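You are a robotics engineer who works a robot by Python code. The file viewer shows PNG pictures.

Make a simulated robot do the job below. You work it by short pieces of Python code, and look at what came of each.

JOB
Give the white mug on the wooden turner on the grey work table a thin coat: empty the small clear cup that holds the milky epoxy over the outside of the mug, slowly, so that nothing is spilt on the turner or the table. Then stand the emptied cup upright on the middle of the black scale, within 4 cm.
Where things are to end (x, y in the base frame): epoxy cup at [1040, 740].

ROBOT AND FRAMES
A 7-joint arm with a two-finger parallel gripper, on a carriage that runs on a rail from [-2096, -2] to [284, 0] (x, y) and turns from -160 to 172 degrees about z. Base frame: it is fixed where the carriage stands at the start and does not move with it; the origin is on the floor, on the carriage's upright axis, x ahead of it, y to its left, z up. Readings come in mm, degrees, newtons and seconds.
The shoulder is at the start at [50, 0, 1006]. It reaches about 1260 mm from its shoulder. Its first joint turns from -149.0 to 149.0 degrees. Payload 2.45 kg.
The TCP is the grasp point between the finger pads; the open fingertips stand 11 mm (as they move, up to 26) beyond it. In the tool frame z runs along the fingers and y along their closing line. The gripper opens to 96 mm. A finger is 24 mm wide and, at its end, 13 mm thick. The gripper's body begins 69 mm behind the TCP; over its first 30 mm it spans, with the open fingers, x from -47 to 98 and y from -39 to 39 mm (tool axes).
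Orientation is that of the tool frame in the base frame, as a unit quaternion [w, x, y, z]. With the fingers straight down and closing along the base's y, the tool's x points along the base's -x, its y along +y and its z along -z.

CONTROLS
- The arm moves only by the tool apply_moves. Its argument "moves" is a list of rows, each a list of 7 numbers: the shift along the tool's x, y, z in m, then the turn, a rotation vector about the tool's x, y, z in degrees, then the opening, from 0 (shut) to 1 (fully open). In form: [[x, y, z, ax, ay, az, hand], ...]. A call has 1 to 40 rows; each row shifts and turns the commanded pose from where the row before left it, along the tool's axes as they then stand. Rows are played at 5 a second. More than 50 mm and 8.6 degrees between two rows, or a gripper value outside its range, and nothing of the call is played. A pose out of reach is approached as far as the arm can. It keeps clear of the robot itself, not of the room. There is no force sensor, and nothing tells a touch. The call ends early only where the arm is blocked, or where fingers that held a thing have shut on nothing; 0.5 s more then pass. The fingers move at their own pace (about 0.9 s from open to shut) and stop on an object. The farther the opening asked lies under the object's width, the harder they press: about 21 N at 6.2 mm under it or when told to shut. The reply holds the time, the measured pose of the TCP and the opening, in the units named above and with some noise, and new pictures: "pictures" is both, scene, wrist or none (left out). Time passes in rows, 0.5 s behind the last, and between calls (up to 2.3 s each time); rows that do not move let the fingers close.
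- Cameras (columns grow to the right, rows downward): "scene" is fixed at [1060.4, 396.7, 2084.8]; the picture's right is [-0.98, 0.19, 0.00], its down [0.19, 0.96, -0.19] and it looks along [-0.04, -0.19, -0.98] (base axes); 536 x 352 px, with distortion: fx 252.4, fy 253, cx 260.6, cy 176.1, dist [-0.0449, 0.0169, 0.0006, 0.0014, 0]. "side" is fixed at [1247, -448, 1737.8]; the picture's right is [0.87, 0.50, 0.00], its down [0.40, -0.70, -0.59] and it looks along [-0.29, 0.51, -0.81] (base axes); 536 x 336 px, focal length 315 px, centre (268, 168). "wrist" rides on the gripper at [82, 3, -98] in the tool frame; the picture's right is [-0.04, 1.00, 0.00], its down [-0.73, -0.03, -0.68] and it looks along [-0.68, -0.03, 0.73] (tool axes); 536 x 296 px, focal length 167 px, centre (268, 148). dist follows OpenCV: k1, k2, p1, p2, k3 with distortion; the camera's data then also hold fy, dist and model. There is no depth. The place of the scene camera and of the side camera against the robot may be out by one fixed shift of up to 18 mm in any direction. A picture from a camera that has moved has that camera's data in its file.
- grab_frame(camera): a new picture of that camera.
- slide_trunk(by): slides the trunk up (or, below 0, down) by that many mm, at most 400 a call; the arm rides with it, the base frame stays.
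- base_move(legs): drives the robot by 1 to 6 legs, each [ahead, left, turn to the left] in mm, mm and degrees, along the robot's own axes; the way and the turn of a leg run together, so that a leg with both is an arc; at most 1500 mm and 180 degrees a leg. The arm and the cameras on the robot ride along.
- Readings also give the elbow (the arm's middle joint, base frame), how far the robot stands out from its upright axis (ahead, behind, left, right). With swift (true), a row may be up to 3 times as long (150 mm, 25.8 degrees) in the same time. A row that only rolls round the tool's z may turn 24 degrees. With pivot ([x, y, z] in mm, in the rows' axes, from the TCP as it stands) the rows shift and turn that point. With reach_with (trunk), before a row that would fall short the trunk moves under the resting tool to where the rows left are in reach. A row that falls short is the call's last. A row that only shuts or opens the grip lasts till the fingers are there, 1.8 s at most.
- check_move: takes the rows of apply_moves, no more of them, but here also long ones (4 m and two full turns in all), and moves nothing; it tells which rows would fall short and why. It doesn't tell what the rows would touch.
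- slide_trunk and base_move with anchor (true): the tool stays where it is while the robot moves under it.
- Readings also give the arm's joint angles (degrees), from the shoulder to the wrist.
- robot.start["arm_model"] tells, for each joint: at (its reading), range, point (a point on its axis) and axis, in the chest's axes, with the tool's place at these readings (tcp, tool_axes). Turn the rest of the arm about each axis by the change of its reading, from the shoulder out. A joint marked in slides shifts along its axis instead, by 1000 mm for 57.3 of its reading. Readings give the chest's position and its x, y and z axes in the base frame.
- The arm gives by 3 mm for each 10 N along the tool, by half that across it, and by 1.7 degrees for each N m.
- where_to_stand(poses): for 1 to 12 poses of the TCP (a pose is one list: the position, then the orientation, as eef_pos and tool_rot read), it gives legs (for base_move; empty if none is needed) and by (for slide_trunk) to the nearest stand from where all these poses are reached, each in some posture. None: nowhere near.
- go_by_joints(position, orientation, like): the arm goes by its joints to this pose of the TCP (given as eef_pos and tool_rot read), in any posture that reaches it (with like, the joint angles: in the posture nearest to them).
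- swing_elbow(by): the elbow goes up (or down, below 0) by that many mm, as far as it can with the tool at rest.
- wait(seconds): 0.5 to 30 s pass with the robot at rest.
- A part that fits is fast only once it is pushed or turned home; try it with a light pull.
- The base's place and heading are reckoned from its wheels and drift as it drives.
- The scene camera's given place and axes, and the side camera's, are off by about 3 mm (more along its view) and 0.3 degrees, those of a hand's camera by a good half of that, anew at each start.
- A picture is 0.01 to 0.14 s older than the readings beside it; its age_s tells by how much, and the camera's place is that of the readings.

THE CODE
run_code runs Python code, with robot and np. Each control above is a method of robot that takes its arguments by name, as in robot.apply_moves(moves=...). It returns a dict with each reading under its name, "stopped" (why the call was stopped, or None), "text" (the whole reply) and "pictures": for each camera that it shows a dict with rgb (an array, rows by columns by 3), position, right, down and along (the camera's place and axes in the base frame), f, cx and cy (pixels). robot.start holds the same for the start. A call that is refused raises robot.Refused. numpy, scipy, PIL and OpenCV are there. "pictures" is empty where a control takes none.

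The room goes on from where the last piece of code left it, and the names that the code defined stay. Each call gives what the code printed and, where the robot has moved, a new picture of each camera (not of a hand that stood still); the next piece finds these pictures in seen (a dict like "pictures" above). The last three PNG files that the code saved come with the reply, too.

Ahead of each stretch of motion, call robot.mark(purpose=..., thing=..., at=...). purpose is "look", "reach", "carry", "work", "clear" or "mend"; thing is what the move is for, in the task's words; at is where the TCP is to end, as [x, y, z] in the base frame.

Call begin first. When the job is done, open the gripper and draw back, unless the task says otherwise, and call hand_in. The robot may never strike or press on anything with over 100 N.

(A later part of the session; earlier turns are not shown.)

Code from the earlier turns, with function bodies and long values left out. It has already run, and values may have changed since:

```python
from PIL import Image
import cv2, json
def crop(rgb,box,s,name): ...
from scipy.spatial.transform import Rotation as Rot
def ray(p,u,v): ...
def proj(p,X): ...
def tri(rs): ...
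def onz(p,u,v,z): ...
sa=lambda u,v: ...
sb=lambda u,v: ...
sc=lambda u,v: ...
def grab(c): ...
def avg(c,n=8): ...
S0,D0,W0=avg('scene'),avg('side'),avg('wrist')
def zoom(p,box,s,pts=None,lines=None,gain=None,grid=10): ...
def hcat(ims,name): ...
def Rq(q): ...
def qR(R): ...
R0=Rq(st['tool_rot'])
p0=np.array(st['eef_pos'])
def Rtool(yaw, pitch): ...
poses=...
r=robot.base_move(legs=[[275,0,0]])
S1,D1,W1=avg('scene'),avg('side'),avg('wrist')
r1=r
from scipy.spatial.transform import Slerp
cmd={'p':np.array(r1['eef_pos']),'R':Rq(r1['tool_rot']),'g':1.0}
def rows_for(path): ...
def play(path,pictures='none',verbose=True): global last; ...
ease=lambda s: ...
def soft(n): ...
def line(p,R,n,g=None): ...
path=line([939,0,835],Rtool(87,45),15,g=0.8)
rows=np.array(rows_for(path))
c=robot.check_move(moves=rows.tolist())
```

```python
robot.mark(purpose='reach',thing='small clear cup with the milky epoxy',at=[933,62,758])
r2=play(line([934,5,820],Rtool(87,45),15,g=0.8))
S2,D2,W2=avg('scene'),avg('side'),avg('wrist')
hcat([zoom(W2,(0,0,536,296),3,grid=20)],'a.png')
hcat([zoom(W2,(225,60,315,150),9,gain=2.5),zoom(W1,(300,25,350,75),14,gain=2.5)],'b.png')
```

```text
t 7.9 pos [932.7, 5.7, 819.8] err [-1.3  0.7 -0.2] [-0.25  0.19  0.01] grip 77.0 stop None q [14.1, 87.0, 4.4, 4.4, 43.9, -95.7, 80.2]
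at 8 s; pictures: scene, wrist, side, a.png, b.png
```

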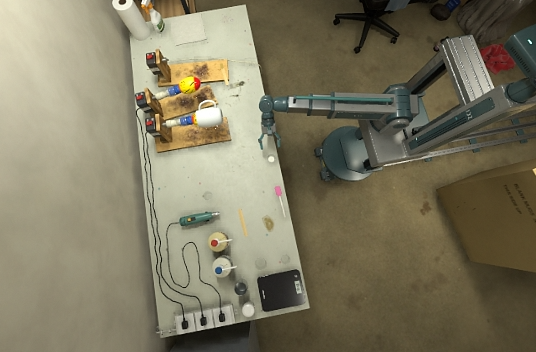

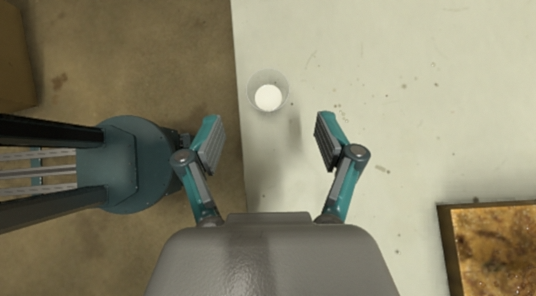

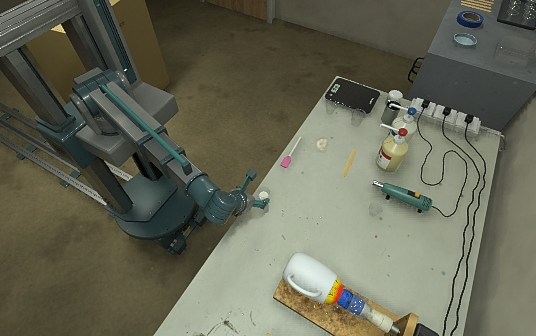

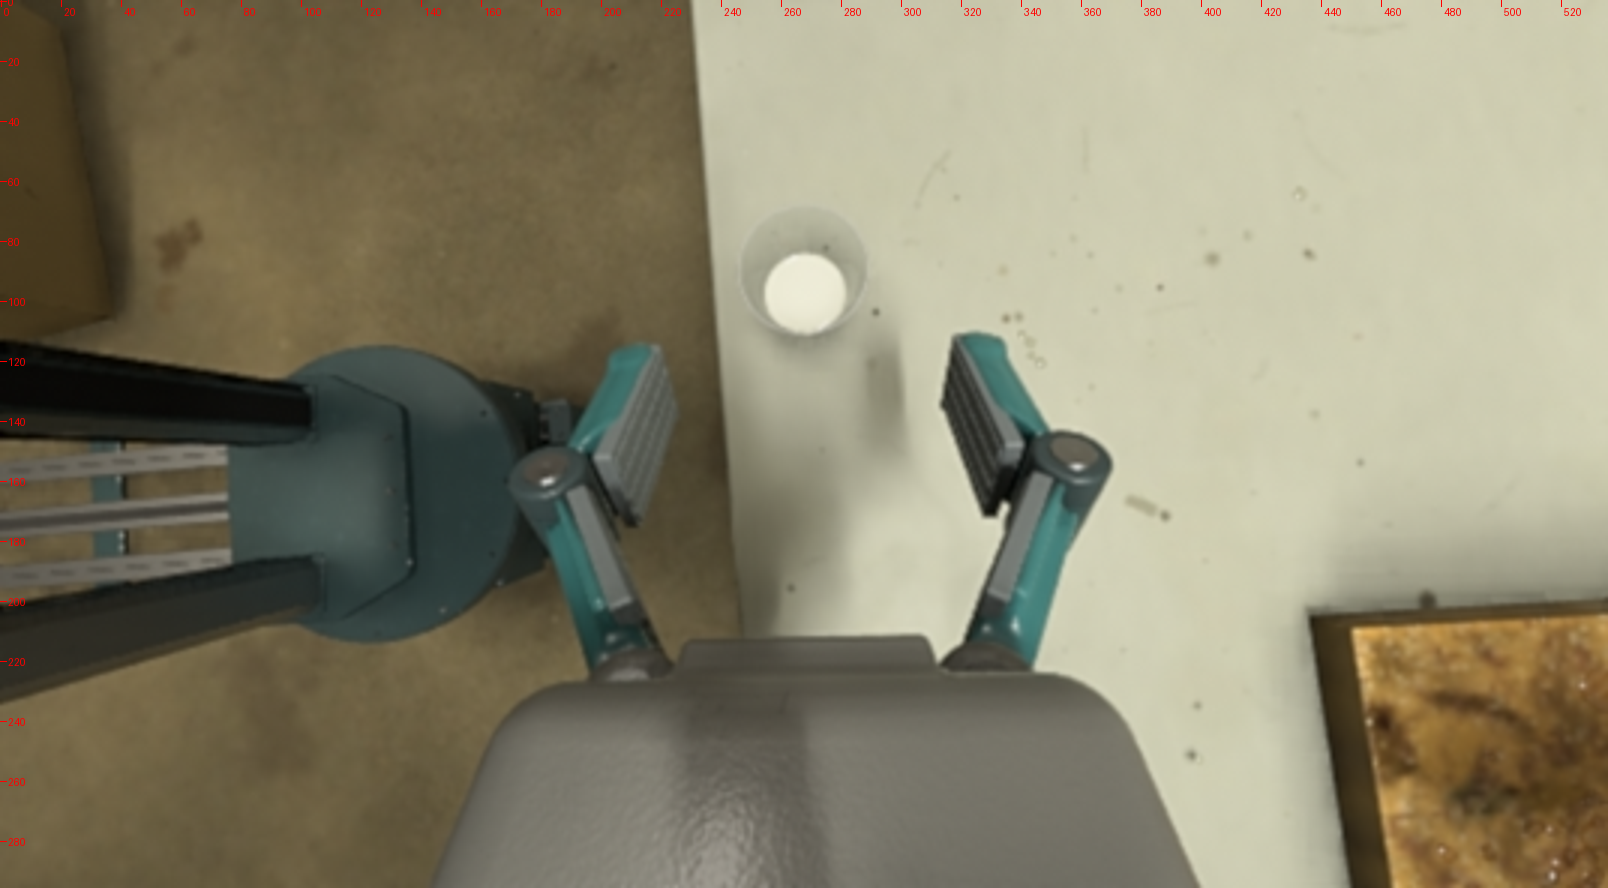

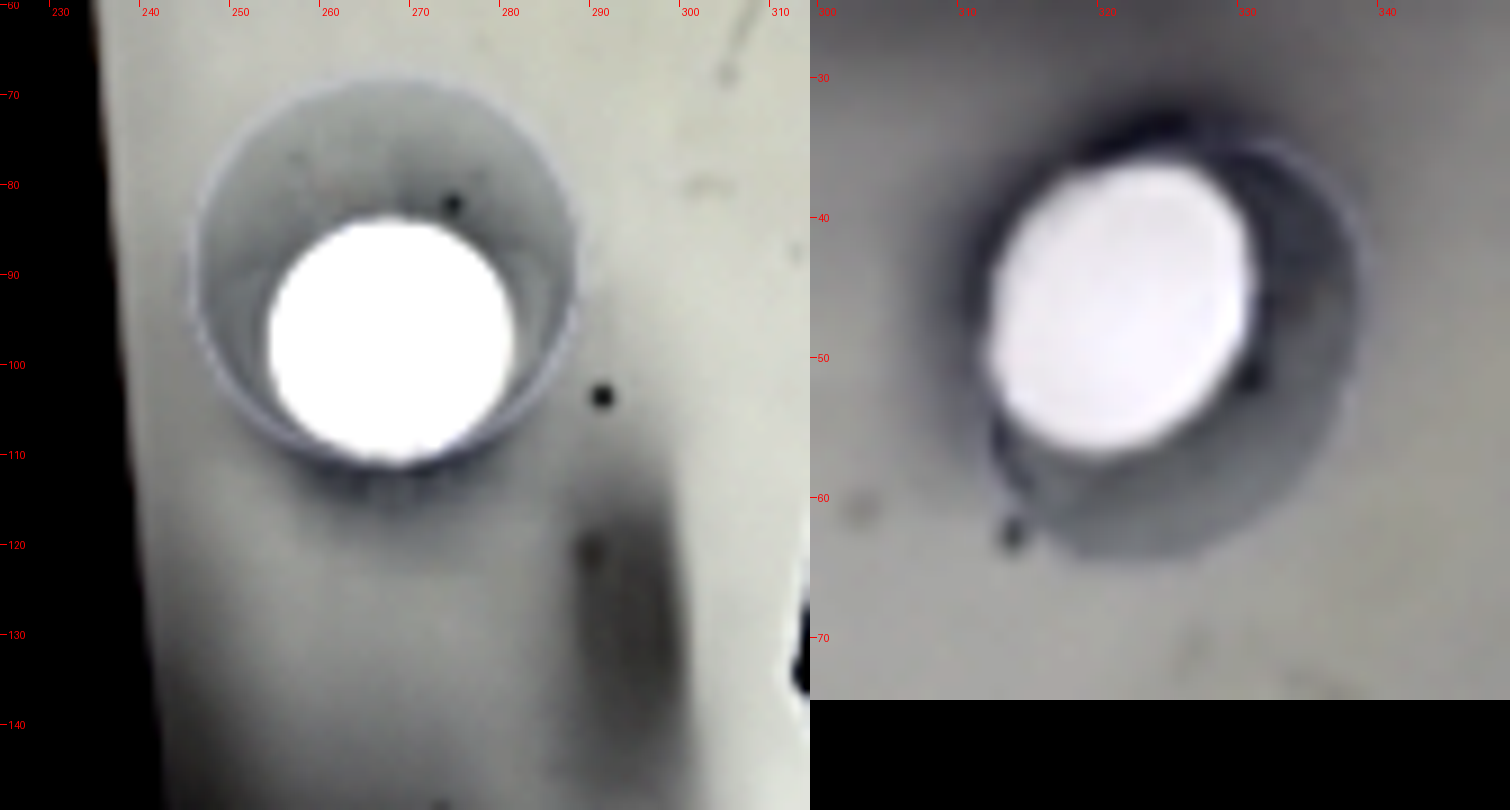

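```python
from scipy.optimize import least_squares
from scipy.ndimage import gaussian_filter, map_coordinates
def ortho(p,z,x0,x1,y0,y1,res=.5):
    xs=np.arange(x0,x1,res); ys=np.arange(y1,y0,-res); X,Y=np.meshgrid(xs,ys)
    uv=proj(p,np.stack([X.ravel(),Y.ravel(),np.full(X.size,float(z))],1)).reshape(*X.shape,2).astype(np.float32)
    return cv2.remap(p['rgb'],uv[...,0],uv[...,1],cv2.INTER_CUBIC)
def dark(p,u,v,r=2):
    g=p['rgb'].astype(float).mean(2); g=gaussian_filter(g,.8)-gaussian_filter(g,2.5)
    us,vs=np.meshgrid(np.arange(-r,r+.01,.1)+u,np.arange(-r,r+.01,.1)+v)
    m=map_coordinates(g,[vs,us],order=3); i=m.argmin(); return us.ravel()[i],vs.ravel()[i]
t3=lambda x,y:(x/3-.5,y/3-.5)
pairs=[((291.4,103.6),(314,62.7)),(t3(791,588),t3(767,117)),(t3(1212,259),t3(921,340)),(t3(1309,254),t3(930,367)),(t3(1191,755),t3(688,345)),(t3(1427,600),t3(766,433))]
obs=[]
for a,b in pairs:
    a=dark(W2,*a); b=dark(W1,*b); obs.append((a,b)); print(np.round(a,1),np.round(b,1),tri([ray(W2,*a),ray(W1,*b)]))
def en(a): return Image.fromarray(((a.astype(float)-gaussian_filter(a.astype(float),(25,25,0)))*4+160).clip(0,255).astype(np.uint8))
hcat([en(ortho(p,735,880,1200,-220,200,.6)) for p in(W1,W2,D0)],'a.png')
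```

```text
[291.5 103.6] [314.1  62.7] (array([962.1,  55.2, 732.8]), [1.6, 1.6])
[263.3 195.6] [255.2  38.4] (array([916.7, -61.5, 721.6]), [1.3, 1.3])
[403.7  85.8] [306.9 114.6] (array([1000. ,   21.7,  865.2]), [0.2, 0.2])
[435.6  84.1] [309.6 122. ] (array([1015.3,   24.7,  864.5]), [3.1, 3.1])
[396.8 251.3] [228.9 114.8] (array([1085.8, -147.1,  716.4]), [0.0, 0.0])
[475.4 199.1] [254.3 144. ] (array([1195.7,  -89.1,  712.6]), [2.1, 2.1])
at 8 s; pictures: a.png
```

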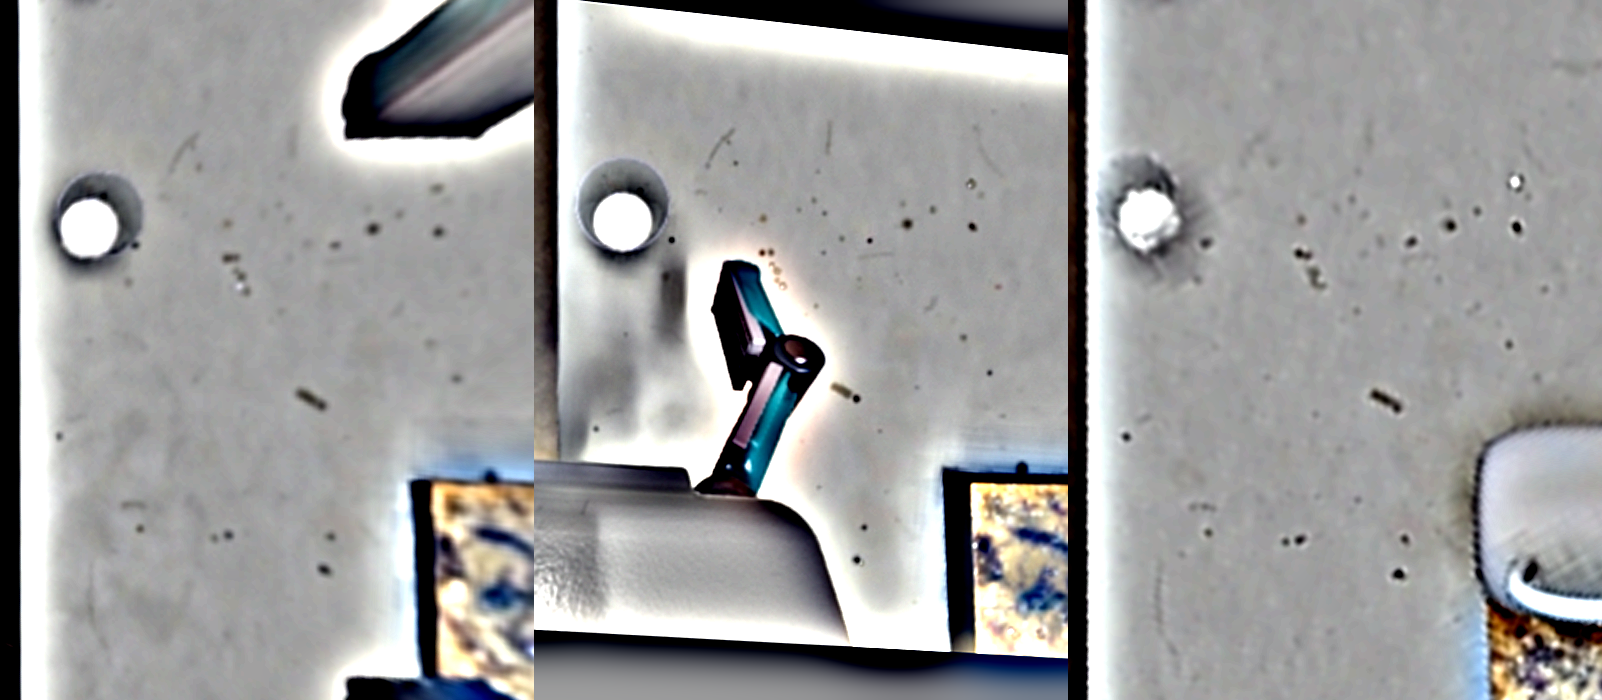

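```python
def o2p(p,x,y,off): return dark(p,*proj(p,[880+(x-off)*.6,200-y*.6,735])[0],r=1.2)
M=[((135,245),(671,240),(1206,243)),((59,436),(596,429),(1126,437)),((373,229),(907,223),(1450,225)),((438,232),(972,227),(1517,227)),((335,245),(870,240),(1411,242)),((324,570),(856,560),(1398,574)),((331,537),(864,527),(1404,539)),((490,474),(1021,467),None),((456,379),(990,373),None),((430,344),(963,337),(1509,344)),((399,215),(933,209),(1477,211)),((228,223),(763,218),(1301,219))]
tracks=[]  # (on_table, {view:(u,v)})
for a,b,c in M:
    t={'W1':o2p(W1,*a,0),'W2':o2p(W2,*b,534)}
    if c: t['D']=o2p(D0,*c,1068)
    tracks.append((True,t))
A=lambda u,v:(120+u/4-.5,v/4-.5); B=lambda u,v:(230+u/4-.5,60+v/4-.5)
tracks+= [(True,{'S':dark(S0,*A(320,733)),'D':dark(D0,*B(584,706)),'W1':dark(W1,*t3(951,528))}),
 (True,{'S':dark(S0,*A(157,755)),'D':dark(D0,*B(853,852))}),
 (True,{'S':dark(S0,*A(574,767)),'D':dark(D0,*B(290,451)),'W1':dark(W1,*t3(1176,245))}),
 (True,{'S':dark(S0,*A(588,939),1),'D':dark(D0,*B(406,311)),'W1':dark(W1,*t3(1460,267)),'W0':dark(W0,*t3(1253,506),1)}),
 (True,{'S':(279.5,261.6),'D':(336,112.4)}),
 (True,{'S':dark(S0,*A(514,318),1),'W1':t3(245,230)}),
 (False,{'S':A(377,971),'D':B(692,287),'W0':t3(1227,757),'W1':t3(1406,650)}),
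 (False,{'S':A(394,1081),'D':B(729,204),'W0':t3(1331,755),'W1':t3(1559,647)}),
 (False,{'S':A(660,867),'D':B(284,310),'W0':t3(1252,438),'W1':t3(1516,94)}),
 (False,{'S':A(504,944),'D':B(498,357),'W0':t3(1198,562),'W1':t3(1348,382)}),
 (False,{'S':A(480,836),'D':B(457,465),'W1':t3(1176,399)}),
 (False,{'S':(270.6,158.6),'D':(263,194.7),'W0':(305.7,152.6),'W1':(321.5,46.5),'W2':(267.9,97.5)}),
 (False,{'S':(230.5,139.3),'W1':t3(758,402),'W2':t3(1352,629),'W0':(260,191.3)}),
]
views={'S':S0,'D':D0,'W0':W0,'W1':W1,'W2':W2}
def adj(p,dt,dr,local=False):
    q=dict(p); Rm=np.stack([p['right'],p['down'],p['along']],1); U,_,Vt=np.linalg.svd(Rm); Rm=U@Vt
    E=Rot.from_rotvec(dr,degrees=True).as_matrix()
    if local: q['position']=p['position']+Rm@dt; Rm=Rm@E
    else: q['position']=p['position']+dt; Rm=E@Rm
    q['right'],q['down'],q['along']=Rm.T; return q
def half(p):
    q=dict(p); q['cx']=p['cx']-.5; q['cy']=p['cy']-.5; return q
def BA(views,tracks,extra=None):
    names=list(views); n=len(names)
    X0=np.array([tri([ray(views[k],*uv) for k,uv in t.items()])[0] for _,t in tracks])
    def cams(x):
        C={}
        for i,k in enumerate(names):
            e=x[10+6*i:16+6*i]; p=half(views[k])
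            p=adj(p,x[0:3],x[3:6],True) if k[0]=='W' else adj(p,x[6:9],np.zeros(3))
            C[k]=adj(p,e[:3],e[3:])
        return C
    def res(x):
        C=cams(x); X=x[10+6*n:].reshape(-1,3); r=[x[0:3]/1.8,x[3:6]/.2,x[6:9]/10]
        for i,k in enumerate(names):
            e=x[10+6*i:16+6*i]; s=(3.5,.3) if k[0]!='W' else ((2,.2) if k=='W0' else (.8,.15)); r+=[e[:3]/s[0],e[3:]/s[1]]
            idx=[j for j,(_,t) in enumerate(tracks) if k in t]
            if idx: r.append((proj(C[k],X[idx])-np.array([tracks[j][1][k] for j in idx])).ravel()/.4)
        r.append(np.array([(X[j,2]-x[9])/.3 for j,(on,_) in enumerate(tracks) if on]))
        return np.concatenate(r)
    x0=np.concatenate([np.zeros(9),[735],np.zeros(6*n),X0.ravel()])
    s=least_squares(res,x0,loss='soft_l1',f_scale=2); x=s.x
    sd=np.sqrt(np.diag(np.linalg.inv(s.jac.T@s.jac)))
    print('mount',x[:6].round(2),'shift',x[6:9].round(1),'table',x[9].round(1),'+-',sd[9].round(1),'rms',np.sqrt(np.mean(s.fun**2)).round(2))
    for i,k in enumerate(names): print(k,x[10+6*i:16+6*i].round(2))
    return x,cams(x),x[10+6*n:].reshape(-1,3)
xb,C,X=BA(views,tracks); print(X[-7:].round(1))
```

```text
mount [ 0.4   0.34 -0.17 -0.01 -0.05  0.09] shift [-2.2  6.9 -2.6] table 727.6 +- 2.3 rms 0.44
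S [-0.96  0.85  3.09 -0.06 -0.03  0.11]
D [ 0.68 -0.05 -3.52 -0.21 -0.08  0.09]
W0 [ 0.63 -0.35  0.23 -0.18  0.02  0.02]
W1 [-0.04  0.17 -0.22  0.09  0.   -0.09]
W2 [-0.04 -0.16  0.2  -0.02 -0.03 -0.  ]
[[1278.5  442.2  912.1]
 [1278.5  563.3  911.5]
 [ 922.2  387.5  737. ]
 [1141.5  444.5  729.8]
 [1154.4  299.2  728.4]
 [ 933.7   64.   739.9]
 [1132.5  -87.4  745.3]]
at 8 s; pictures: none, as the robot has not moved
```

```python
rim={'W2':[(267.3,67.7),(245.5,89),(289,89),(267.6,111.2)],'W1':[(338.9,44.5),(330.2,34.3),(322.4,64.9),(313.1,58.8),(334.5,58.8),(336.6,37.7)],'W0':[(299.4,158.9),(315.6,158.3),(306.8,165.3)],'D':[(263.2,185.7),(269.6,191.3),(256.8,191.3)]}
def hit(p,u,v,z):
    o,d=ray(p,u,v); return o+d*(z-o[2])/d[2]
f=lambda x:np.array([(np.linalg.norm(hit(C[k],*uv,x[2])[:2]-x[:2])-x[3])*(2 if k=='W2' else 1) for k in rim for uv in rim[k]])
s=least_squares(f,[934,64,770,22]); print('rim',s.x.round(1),s.fun.round(1)); cup=s.x
print('liquid dia',np.linalg.norm(hit(C['W2'],254.3,97,742)-hit(C['W2'],281.5,97,742)))
def circ(c,r,R=np.eye(3),n=40):
    t=np.linspace(0,2*np.pi,n); return np.array(c)+np.stack([r*np.cos(t),r*np.sin(t),0*t],1)@R.T
L=[circ(cup[:3],cup[3]),circ([*cup[:2],728],16),circ([*cup[:2],741],16.7)]
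hcat([zoom(C['W2'],(235,60,300,125),7,lines=L,gain=2),zoom(C['W1'],(300,25,350,75),9,lines=L,gain=2),zoom(C['W0'],(291,140,321,170),12,lines=L,gain=2),zoom(C['D'],(249,179,279,209),12,lines=L,gain=2)],'a.png')
# mug
print('mug centre',tri([ray(C['S'],208.6,116.8),ray(C['D'],309.5,276.3)]))
print('blue',tri([ray(C['S'],186,119.5),ray(C['D'],350.5,301.3)]))
print('pipe end',tri([ray(C['S'],165.5,123),ray(C['D'],*B(641,1065))]))
print('bottom',tri([ray(C['S'],221,114.5),ray(C['D'],288.5,263),ray(C['W1'],*t3(632,560))]))
print('handle top',tri([ray(C['S'],207,100.4),ray(C['D'],298,289.5)]))
for nm,a,b in[('button',(295.3,275.5),(330.6,94.2)),('display',(297.6,286.8),(335,87.7)),('logo',(263.1,294),(371.1,100.5)),('cupA',(285,258.5),(331,101.5)),('cupB',(260.3,263.5),(358,112))]: print(nm,tri([ray(C['S'],*a),ray(C['D'],*b)]))
print([onz(C['S'],*uv,748) for uv in[(256,277),(298.5,267.8),(306,302.5),(262.3,312.3)]])
hcat([zoom(C['W1'],(170,160,260,230),12)],'b.png')
```

```text
rim [934.   63.4 769.1  23.6] [-0.1 -0.  -0.   1.2 -0.2  1.  -0.8 -0.9 -0.2  0.9 -1.2  1.   1.3 -1.8
 -0.  -1.2]
liquid dia 33.859611070975895
mug centre (array([1213.9, -168.3,  897.4]), [0.2, 0.2])
blue (array([1328.4, -174.1,  901.2]), [0.4, 0.4])
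pipe end (array([1432.3, -177.6,  897.5]), [1.4, 1.4])
bottom (array([1149.6, -166.7,  897.1]), [2.0, 2.0, 1.8])
handle top (array([1204. , -228.4,  951.8]), [1.6, 1.6])
button (array([930.9, 684.7, 746.2]), [0.1, 0.1])
display (array([930.2, 740.3, 743.6]), [0.5, 0.5])
logo (array([1107.3,  741.5,  743. ]), [0.2, 0.2])
cupA (array([967.6, 586.7, 794.9]), [1.0, 1.0])
cupB (array([1091.1,  587.6,  792. ]), [1.2, 1.2])
[array([1127.1,  654.3,  748. ]), array([907.4, 651. , 748. ]), array([905.8, 819.6, 748. ]), array([1127.4,  823.5,  748. ])]
at 8 s; pictures: a.png, b.png
```

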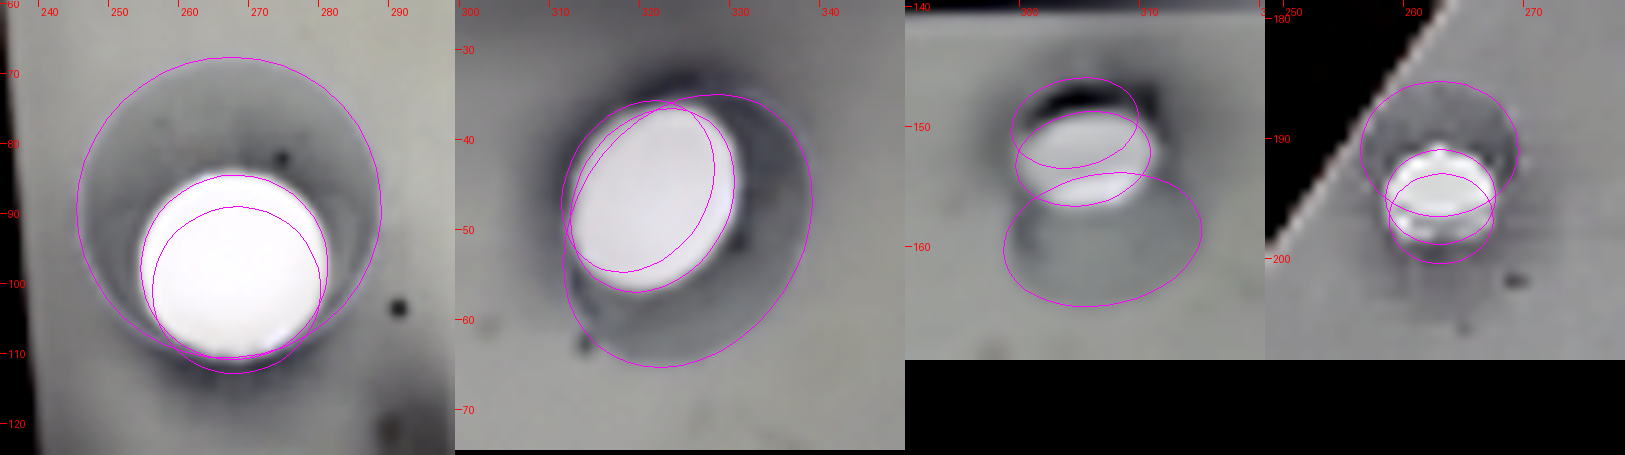

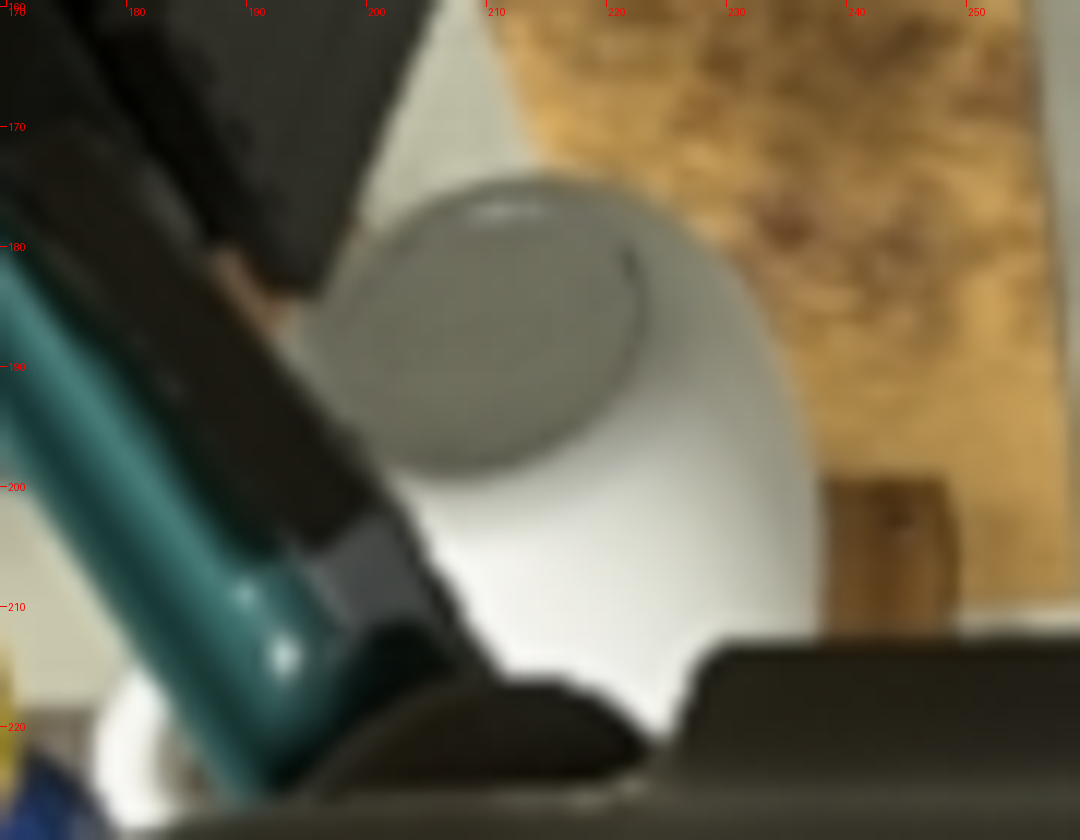

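```python
Rg=Rtool(87,45); pg=np.array([934.3,57.6,762.7])
robot.mark(purpose='reach',thing='small clear cup with the milky epoxy',at=pg.tolist())
path=line(pg,Rg,7,g=0.7)+[(pg,Rg,g) for g in(0.62,0.54,0.48,0.425,0.425)]
r3=play(path)
def wcam(p): return adj(half(p),xb[0:3],xb[3:6],True)
def fix(k,p):
    q=dict(C[k]); q['rgb']=p['rgb']; return q
W3=avg('wrist'); D3=avg('side')
hcat([zoom(wcam(W3),(200,80,340,200),7,lines=L),zoom(fix('D',D3),(225,165,295,235),10,lines=L)],'a.png')
```

```text
t 11.2 pos [933.0, 56.7, 763.1] err [-1.3 -0.9  0.4] [-0.17  0.27  0.04] grip 43.2 stop None q [9.2, 81.6, 4.3, 4.2, 44.4, -88.5, 79.9]
at 11 s; pictures: scene, wrist, side, a.png
```

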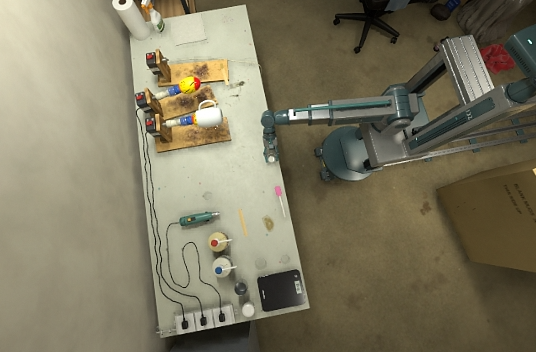

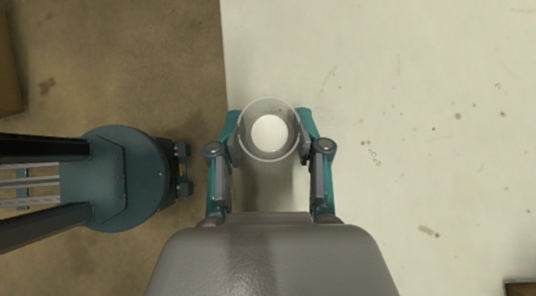

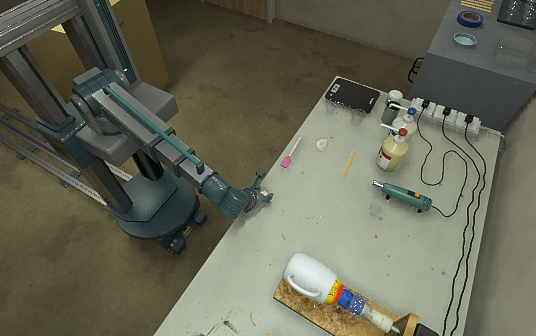

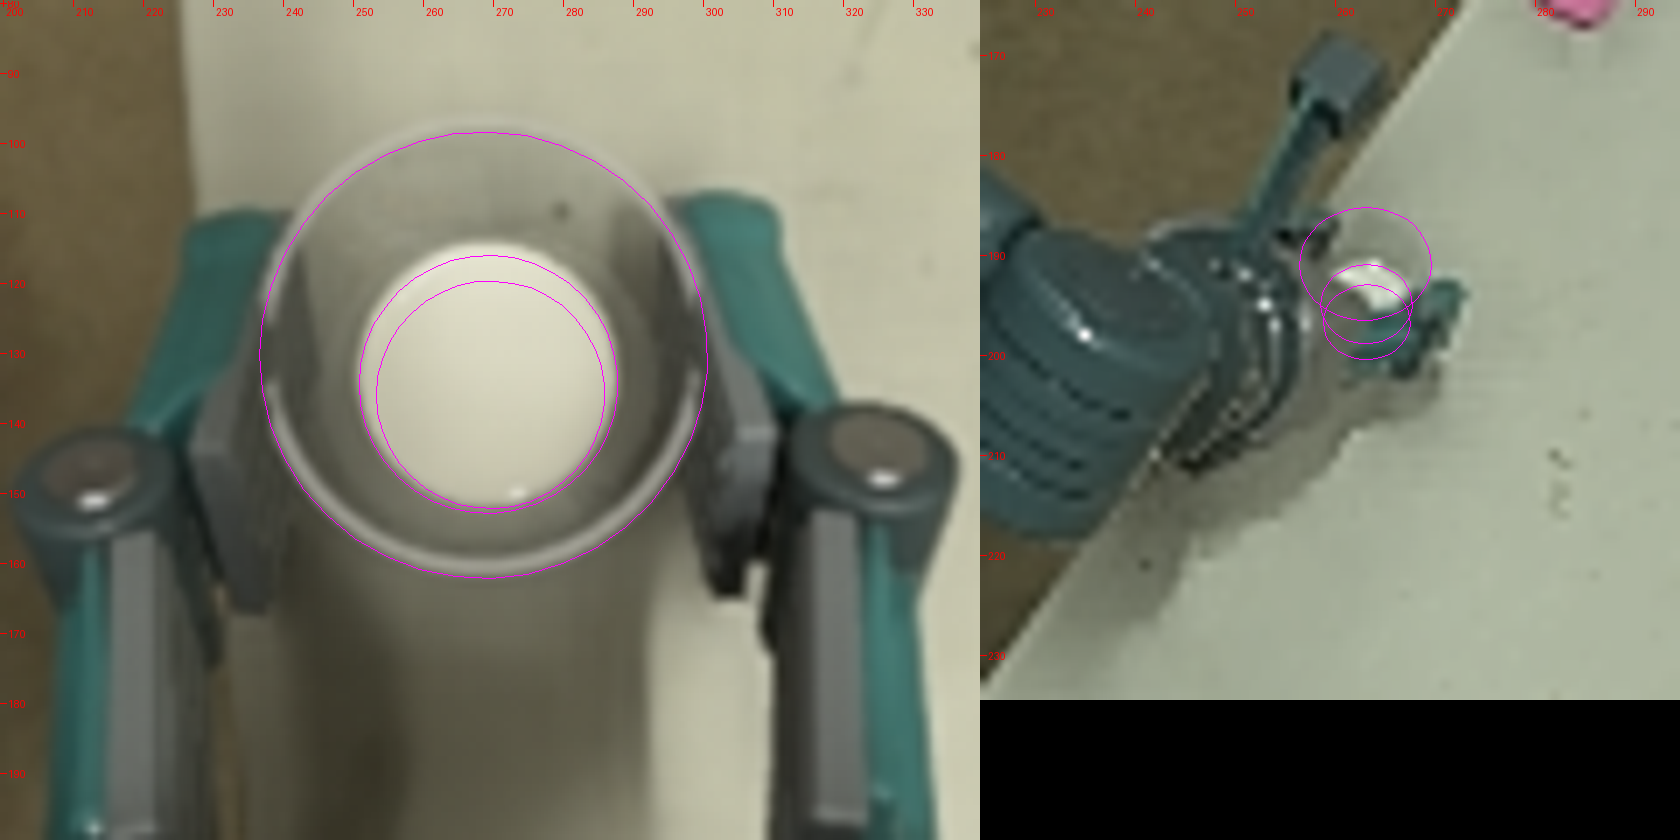

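```python
w3=wcam(W3); R3=Rq(r3['tool_rot']); p3=np.array(r3['eef_pos'])
rc=np.mean([hit(w3,*uv,769.1) for uv in[(268.3,97),(268.6,161.5)]],0); print('rim centre',rc)
rim_t=R3.T@(rc-p3); up_t=R3.T@np.array([0,0,1.]); fw_t=np.cross(up_t,[0,1,0]); fw_t/=np.linalg.norm(fw_t)
lip_t=rim_t+23*fw_t; print(rim_t,up_t,fw_t,lip_t)
YAW=87.5
def lip_pose(lip,tilt):
    R=Rtool(YAW,45+tilt); return (np.array(lip,float)-R@lip_t,R,cmd['g'])
# retained volume against tilt
g=np.mgrid[-23:23:.4,-23:23:.4,0:39:.4].reshape(3,-1).T; g=g[np.hypot(g[:,0],g[:,1])<15+g[:,2]*(22.2-15)/39]
def vol(t):
    t=np.radians(t); h=g[:,2]*np.cos(t)-g[:,0]*np.sin(t); return (h<39*np.cos(t)-22.2*np.sin(t)).sum()*.064/1000
print([(t,round(vol(t),1)) for t in range(20,85,5)],'fill 8/10/12mm',[round((g[:,2]<h).sum()*.064/1000,1) for h in(8,10,12)])
def bez(P,s):
    P=[np.array(p,float) for p in P]
    while len(P)>1: P=[a+(b-a)*s for a,b in zip(P,P[1:])]
    return P[0]
lip0=cmd['p']+cmd['R']@lip_t
ctrl=[lip0,lip0+[0,0,170],[1010,-70,1040],[1185,-167,1000]]
N=22; ss=[ease((i+1)/N) for i in range(N)]
path=[lip_pose(bez(ctrl,s),20*ease(np.clip((s-.6)/.4,0,1))) for s in ss]
print(np.array([p[0] for p in path]).round())
print(robot.check_move(moves=rows_for(path+[lip_pose([1185+t*.5,-168,970],t) for t in range(30,140,10)]))['text'])
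```

```text
rim centre [934.12007731  64.10635822 769.1       ]
[9.51920529 0.70894938 0.99540782] [ 0.70481712 -0.00448774 -0.70937486] [ 0.709382   -0.          0.70482422] [25.83499128  0.70894938 17.20636484]
[(20, np.float64(31.7)), (25, np.float64(28.9)), (30, np.float64(26.0)), (35, np.float64(23.0)), (40, np.float64(19.8)), (45, np.float64(16.4)), (50, np.float64(12.8)), (55, np.float64(9.5)), (60, np.float64(6.6)), (65, np.float64(4.1)), (70, np.float64(2.2)), (75, np.float64(0.7)), (80, np.float64(0.0))] fill 8/10/12mm [np.float64(6.2), np.float64(7.9), np.float64(9.8)]
[[ 935.   58.  766.]
 [ 935.   57.  774.]
 [ 935.   56.  788.]
 [ 936.   54.  806.]
 [ 938.   50.  826.]
 [ 942.   43.  848.]
 [ 948.   33.  872.]
 [ 955.   21.  895.]
 [ 965.    5.  918.]
 [ 978.  -13.  939.]
 [ 993.  -34.  957.]
 [1011.  -55.  973.]
 [1031.  -77.  985.]
 [1052. -100.  995.]
 [1074. -121. 1003.]
 [1097. -140. 1008.]
 [1119. -157. 1011.]
 [1139. -171. 1011.]
 [1157. -182. 1009.]
 [1171. -191. 1007.]
 [1180. -196. 1005.]
 [1183. -198. 1005.]]
every row is in reach
at 11 s; pictures: scene, wrist, side
```

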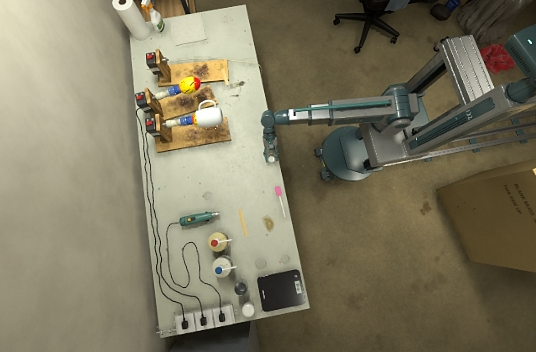

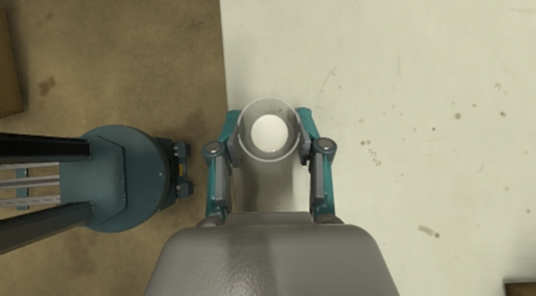

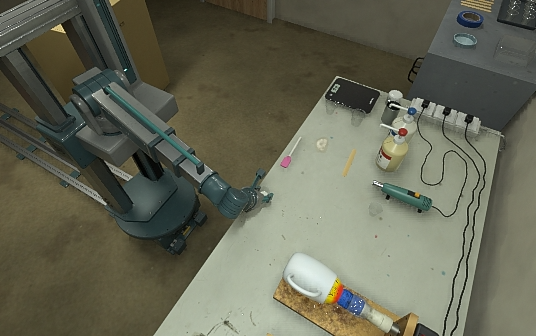

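```python
robot.mark(purpose='carry',thing='small clear cup with the milky epoxy, to above the white mug',at=path[-1][0].round().tolist())
r4=play(path)
W4=avg('wrist'); D4=avg('side'); S4=avg('scene')
def cuplines(r):
    R=Rq(r['tool_rot']); p=np.array(r['eef_pos']); Q=R@np.stack([fw_t,np.cross(up_t,fw_t),up_t],1)
    lip=p+R@lip_t
    return [circ(p+R@rim_t,23.5,Q),circ(p+R@(rim_t-40*up_t),16,Q),np.array([lip,[lip[0],lip[1],940]])]
ax=np.array([[1150,-166,897],[1432,-177.6,897]])
hcat([zoom(wcam(W4),(130,20,536,260),4,lines=cuplines(r4)+[ax],grid=20)],'a.png')
hcat([zoom(fix('D',D4),(260,210,380,320),7,lines=cuplines(r4)),zoom(fix('S',S4),(165,65,255,145),9,lines=cuplines(r4))],'b.png')
```

```text
t 16.0 pos [1181.8, -197.9, 1003.8] err [-1.2 -0.3 -0.9] [-0.26  0.42  0.27] grip 43.2 stop None q [18.9, 102.2, 13.2, 13.1, 24.9, -108.3, 80.2]
at 16 s; pictures: scene, wrist, side, a.png, b.png
```

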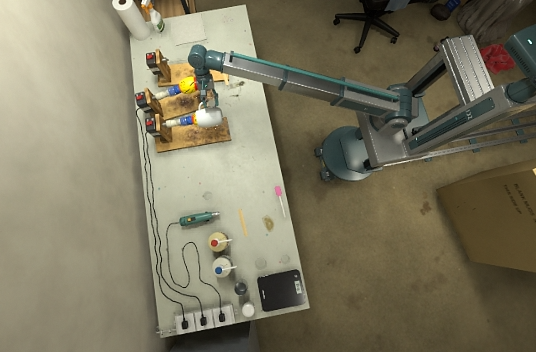

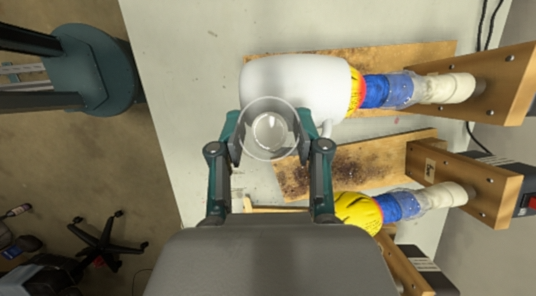

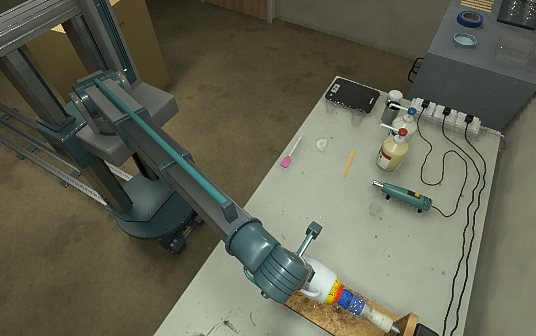

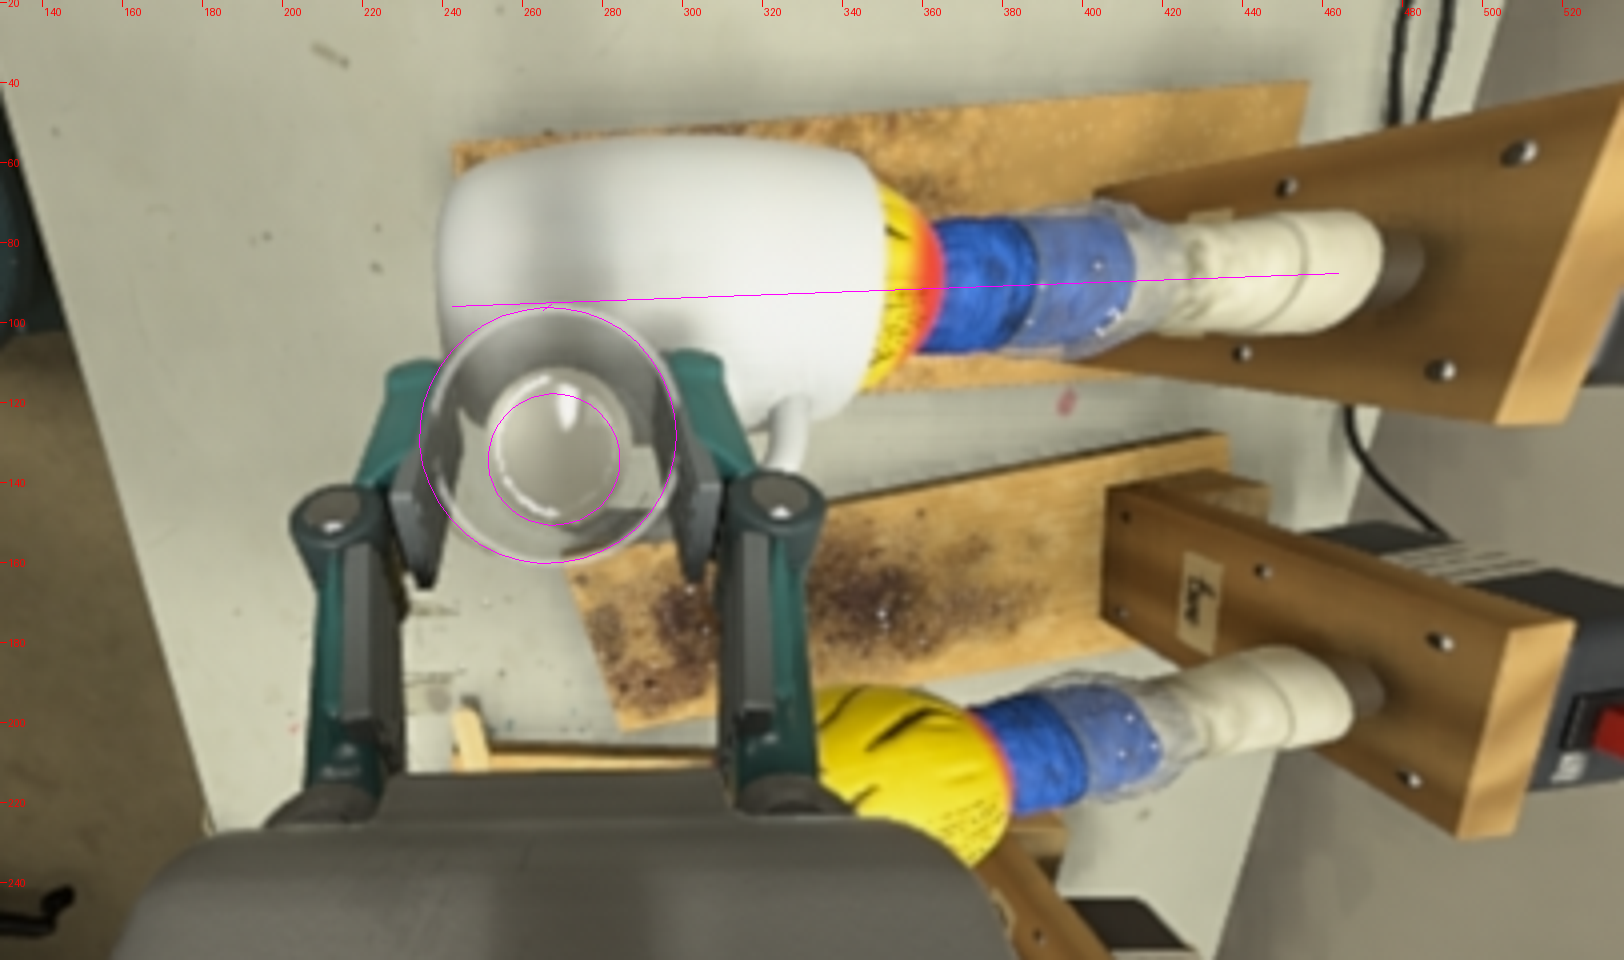

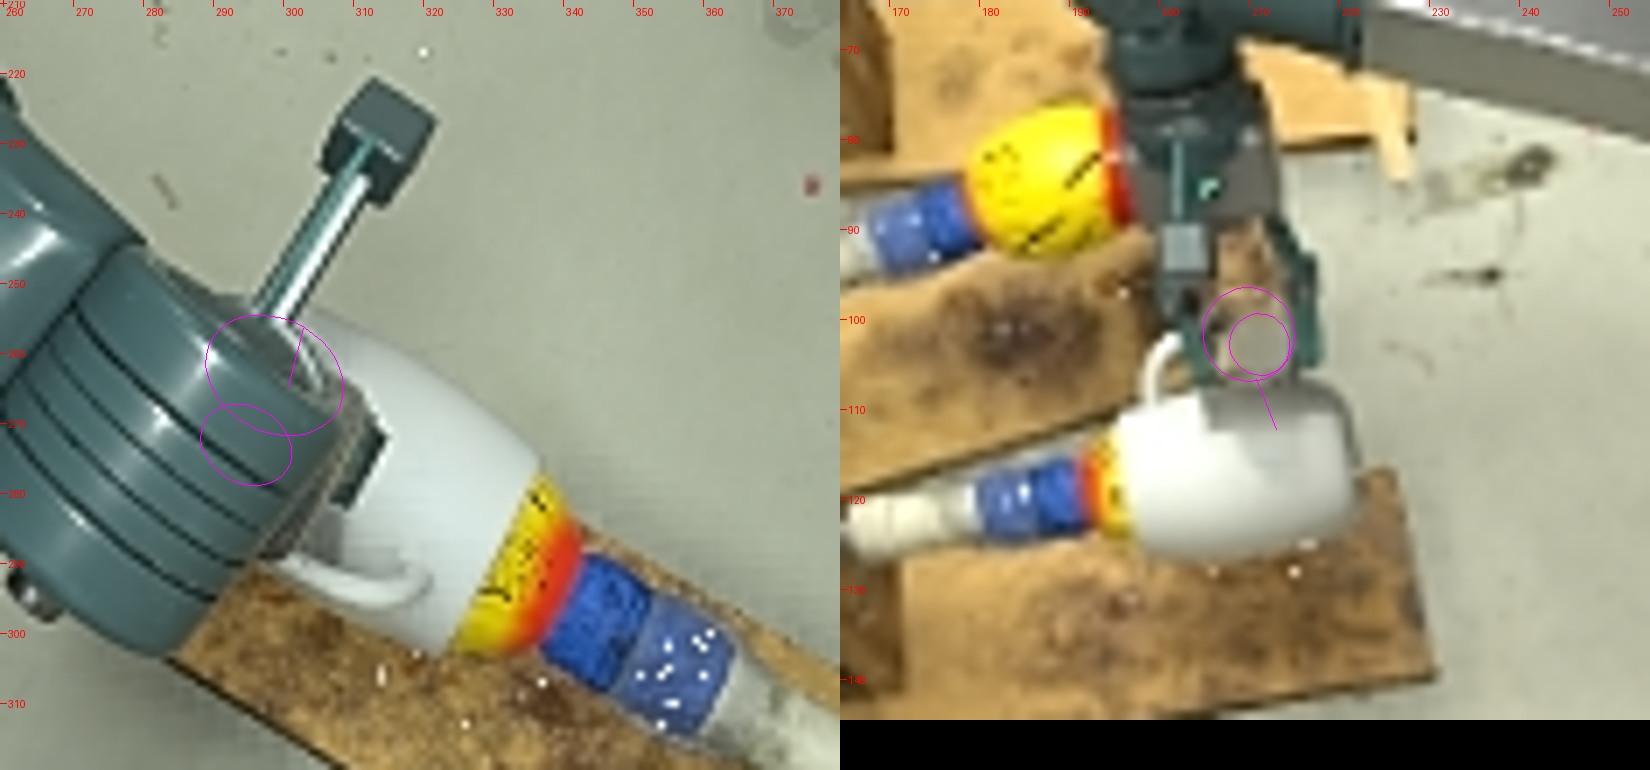

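```python
w4=wcam(W4); z4=lambda x,y:(130+x/4-.5,20+y/4-.5)
def near(p,uv):
    o,d=ray(p,*uv); a=(ax[1]-ax[0])/np.linalg.norm(ax[1]-ax[0]); n=np.cross(a,d); n/=np.linalg.norm(n)
    t=np.linalg.lstsq(np.stack([a,-d],1),o-ax[0],rcond=None)[0]
    return round(float(ax[0][0]+t[0]*a[0])),round(float((o-ax[0])@n),1)
print('W',[near(w4,z4(*q)) for q in[(470,168),(520,150),(600,138),(680,135),(760,139),(845,151),(750,429),(835,410),(970,218),(970,352),(1270,215),(1270,333)]])
zs=lambda x,y:(160+x/10-.5,85+y/10-.5); zd=lambda x,y:(270+(x-800)/8-.5,240+y/8-.5)
print('S',[near(C['S'],zs(*q)) for q in[(470,232),(490,421),(370,260),(400,412),(570,226),(590,398)]])
print('D',[near(C['D'],zd(*q)) for q in[(1060,103),(1130,132),(1200,172),(1270,226),(1333,283),(1225,505),(1100,455),(950,370)]])
print('mug rim',[onz(w4,*z4(885,280),934)], 'mug base',onz(w4,*z4(436,290),925))
print(W4['position'],np.array(r4['eef_pos'])+Rq(r4['tool_rot'])@[82,3,-98], W3['position'],p3+R3@[82,3,-98])
```

```text
W [(1160, 40.5), (1175, 44.6), (1199, 46.8), (1222, 46.6), (1246, 44.6), (1271, 40.5), (1248, -43.2), (1276, -37.8), (1314, 20.6), (1320, -20.4), (1405, 17.9), (1415, -17.7)]
S [(1216, -45.2), (1223, 48.1), (1268, -38.6), (1267, 37.3), (1167, -41.2), (1171, 43.8)]
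D [(1168, 43.6), (1192, 47.1), (1218, 47.4), (1245, 43.9), (1271, 38.5), (1272, -38.1), (1232, -45.7), (1178, -48.5)]
mug rim [array([1274.1, -167.9,  934. ])] mug base [1150.5 -160.8  925. ]
[1188.  -164.3 1127.2] [1186.97626308 -164.58269549 1127.08894322] [935.6  46.5 891.4] [936.00315782  45.62658026 890.40027658]
at 16 s; pictures: none, as the robot has not moved
```

```python
ytop=lambda x:-166.0-(x-1150)*0.041
zl=lambda t:float(np.interp(t,[20,50,65,80,100,135],[1000,976,969,964,962,962]))
def pp(x,t): return lip_pose([x,ytop(x),zl(t)],t)
robot.mark(purpose='work',thing='pour the epoxy slowly over the outside of the white mug',at=pp(1210,125)[0].round().tolist())
ts=[21.5,24.5,28,31.5,35,38.5,41.5,44,46,48,49.5,51,52,53,54,54.8,55.5,56.1,56.7,57.3,57.9,58.5,59,59.5,60]
xs=np.interp(ts,[20,53,60],[1185,1185,1192])
r5=play([pp(x,t) for x,t in zip(xs,ts)])
def look(r,ov=False):
    global Wn,Dn,Sn
    Wn=avg('wrist',4); Dn=avg('side',4); Sn=avg('scene',4); Ls=cuplines(r) if ov else None
    hcat([zoom(wcam(Wn),(170,20,390,190),7,lines=Ls,grid=20)],'a.png')
    hcat([zoom(fix('D',Dn),(260,220,380,330),7,lines=Ls),zoom(fix('S',Sn),(165,75,255,155),9,lines=Ls)],'b.png')
look(r5)
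```

```text
t 21.3 pos [1190.7, -187.0, 994.5] err [ 0.3  1.2 -0.1] [0.14 0.42 0.16] grip 43.2 stop None q [8.9, 102.8, 12.5, 12.4, -15.1, -101.0, 80.5]
at 22 s; pictures: scene, wrist, side, a.png, b.png
```

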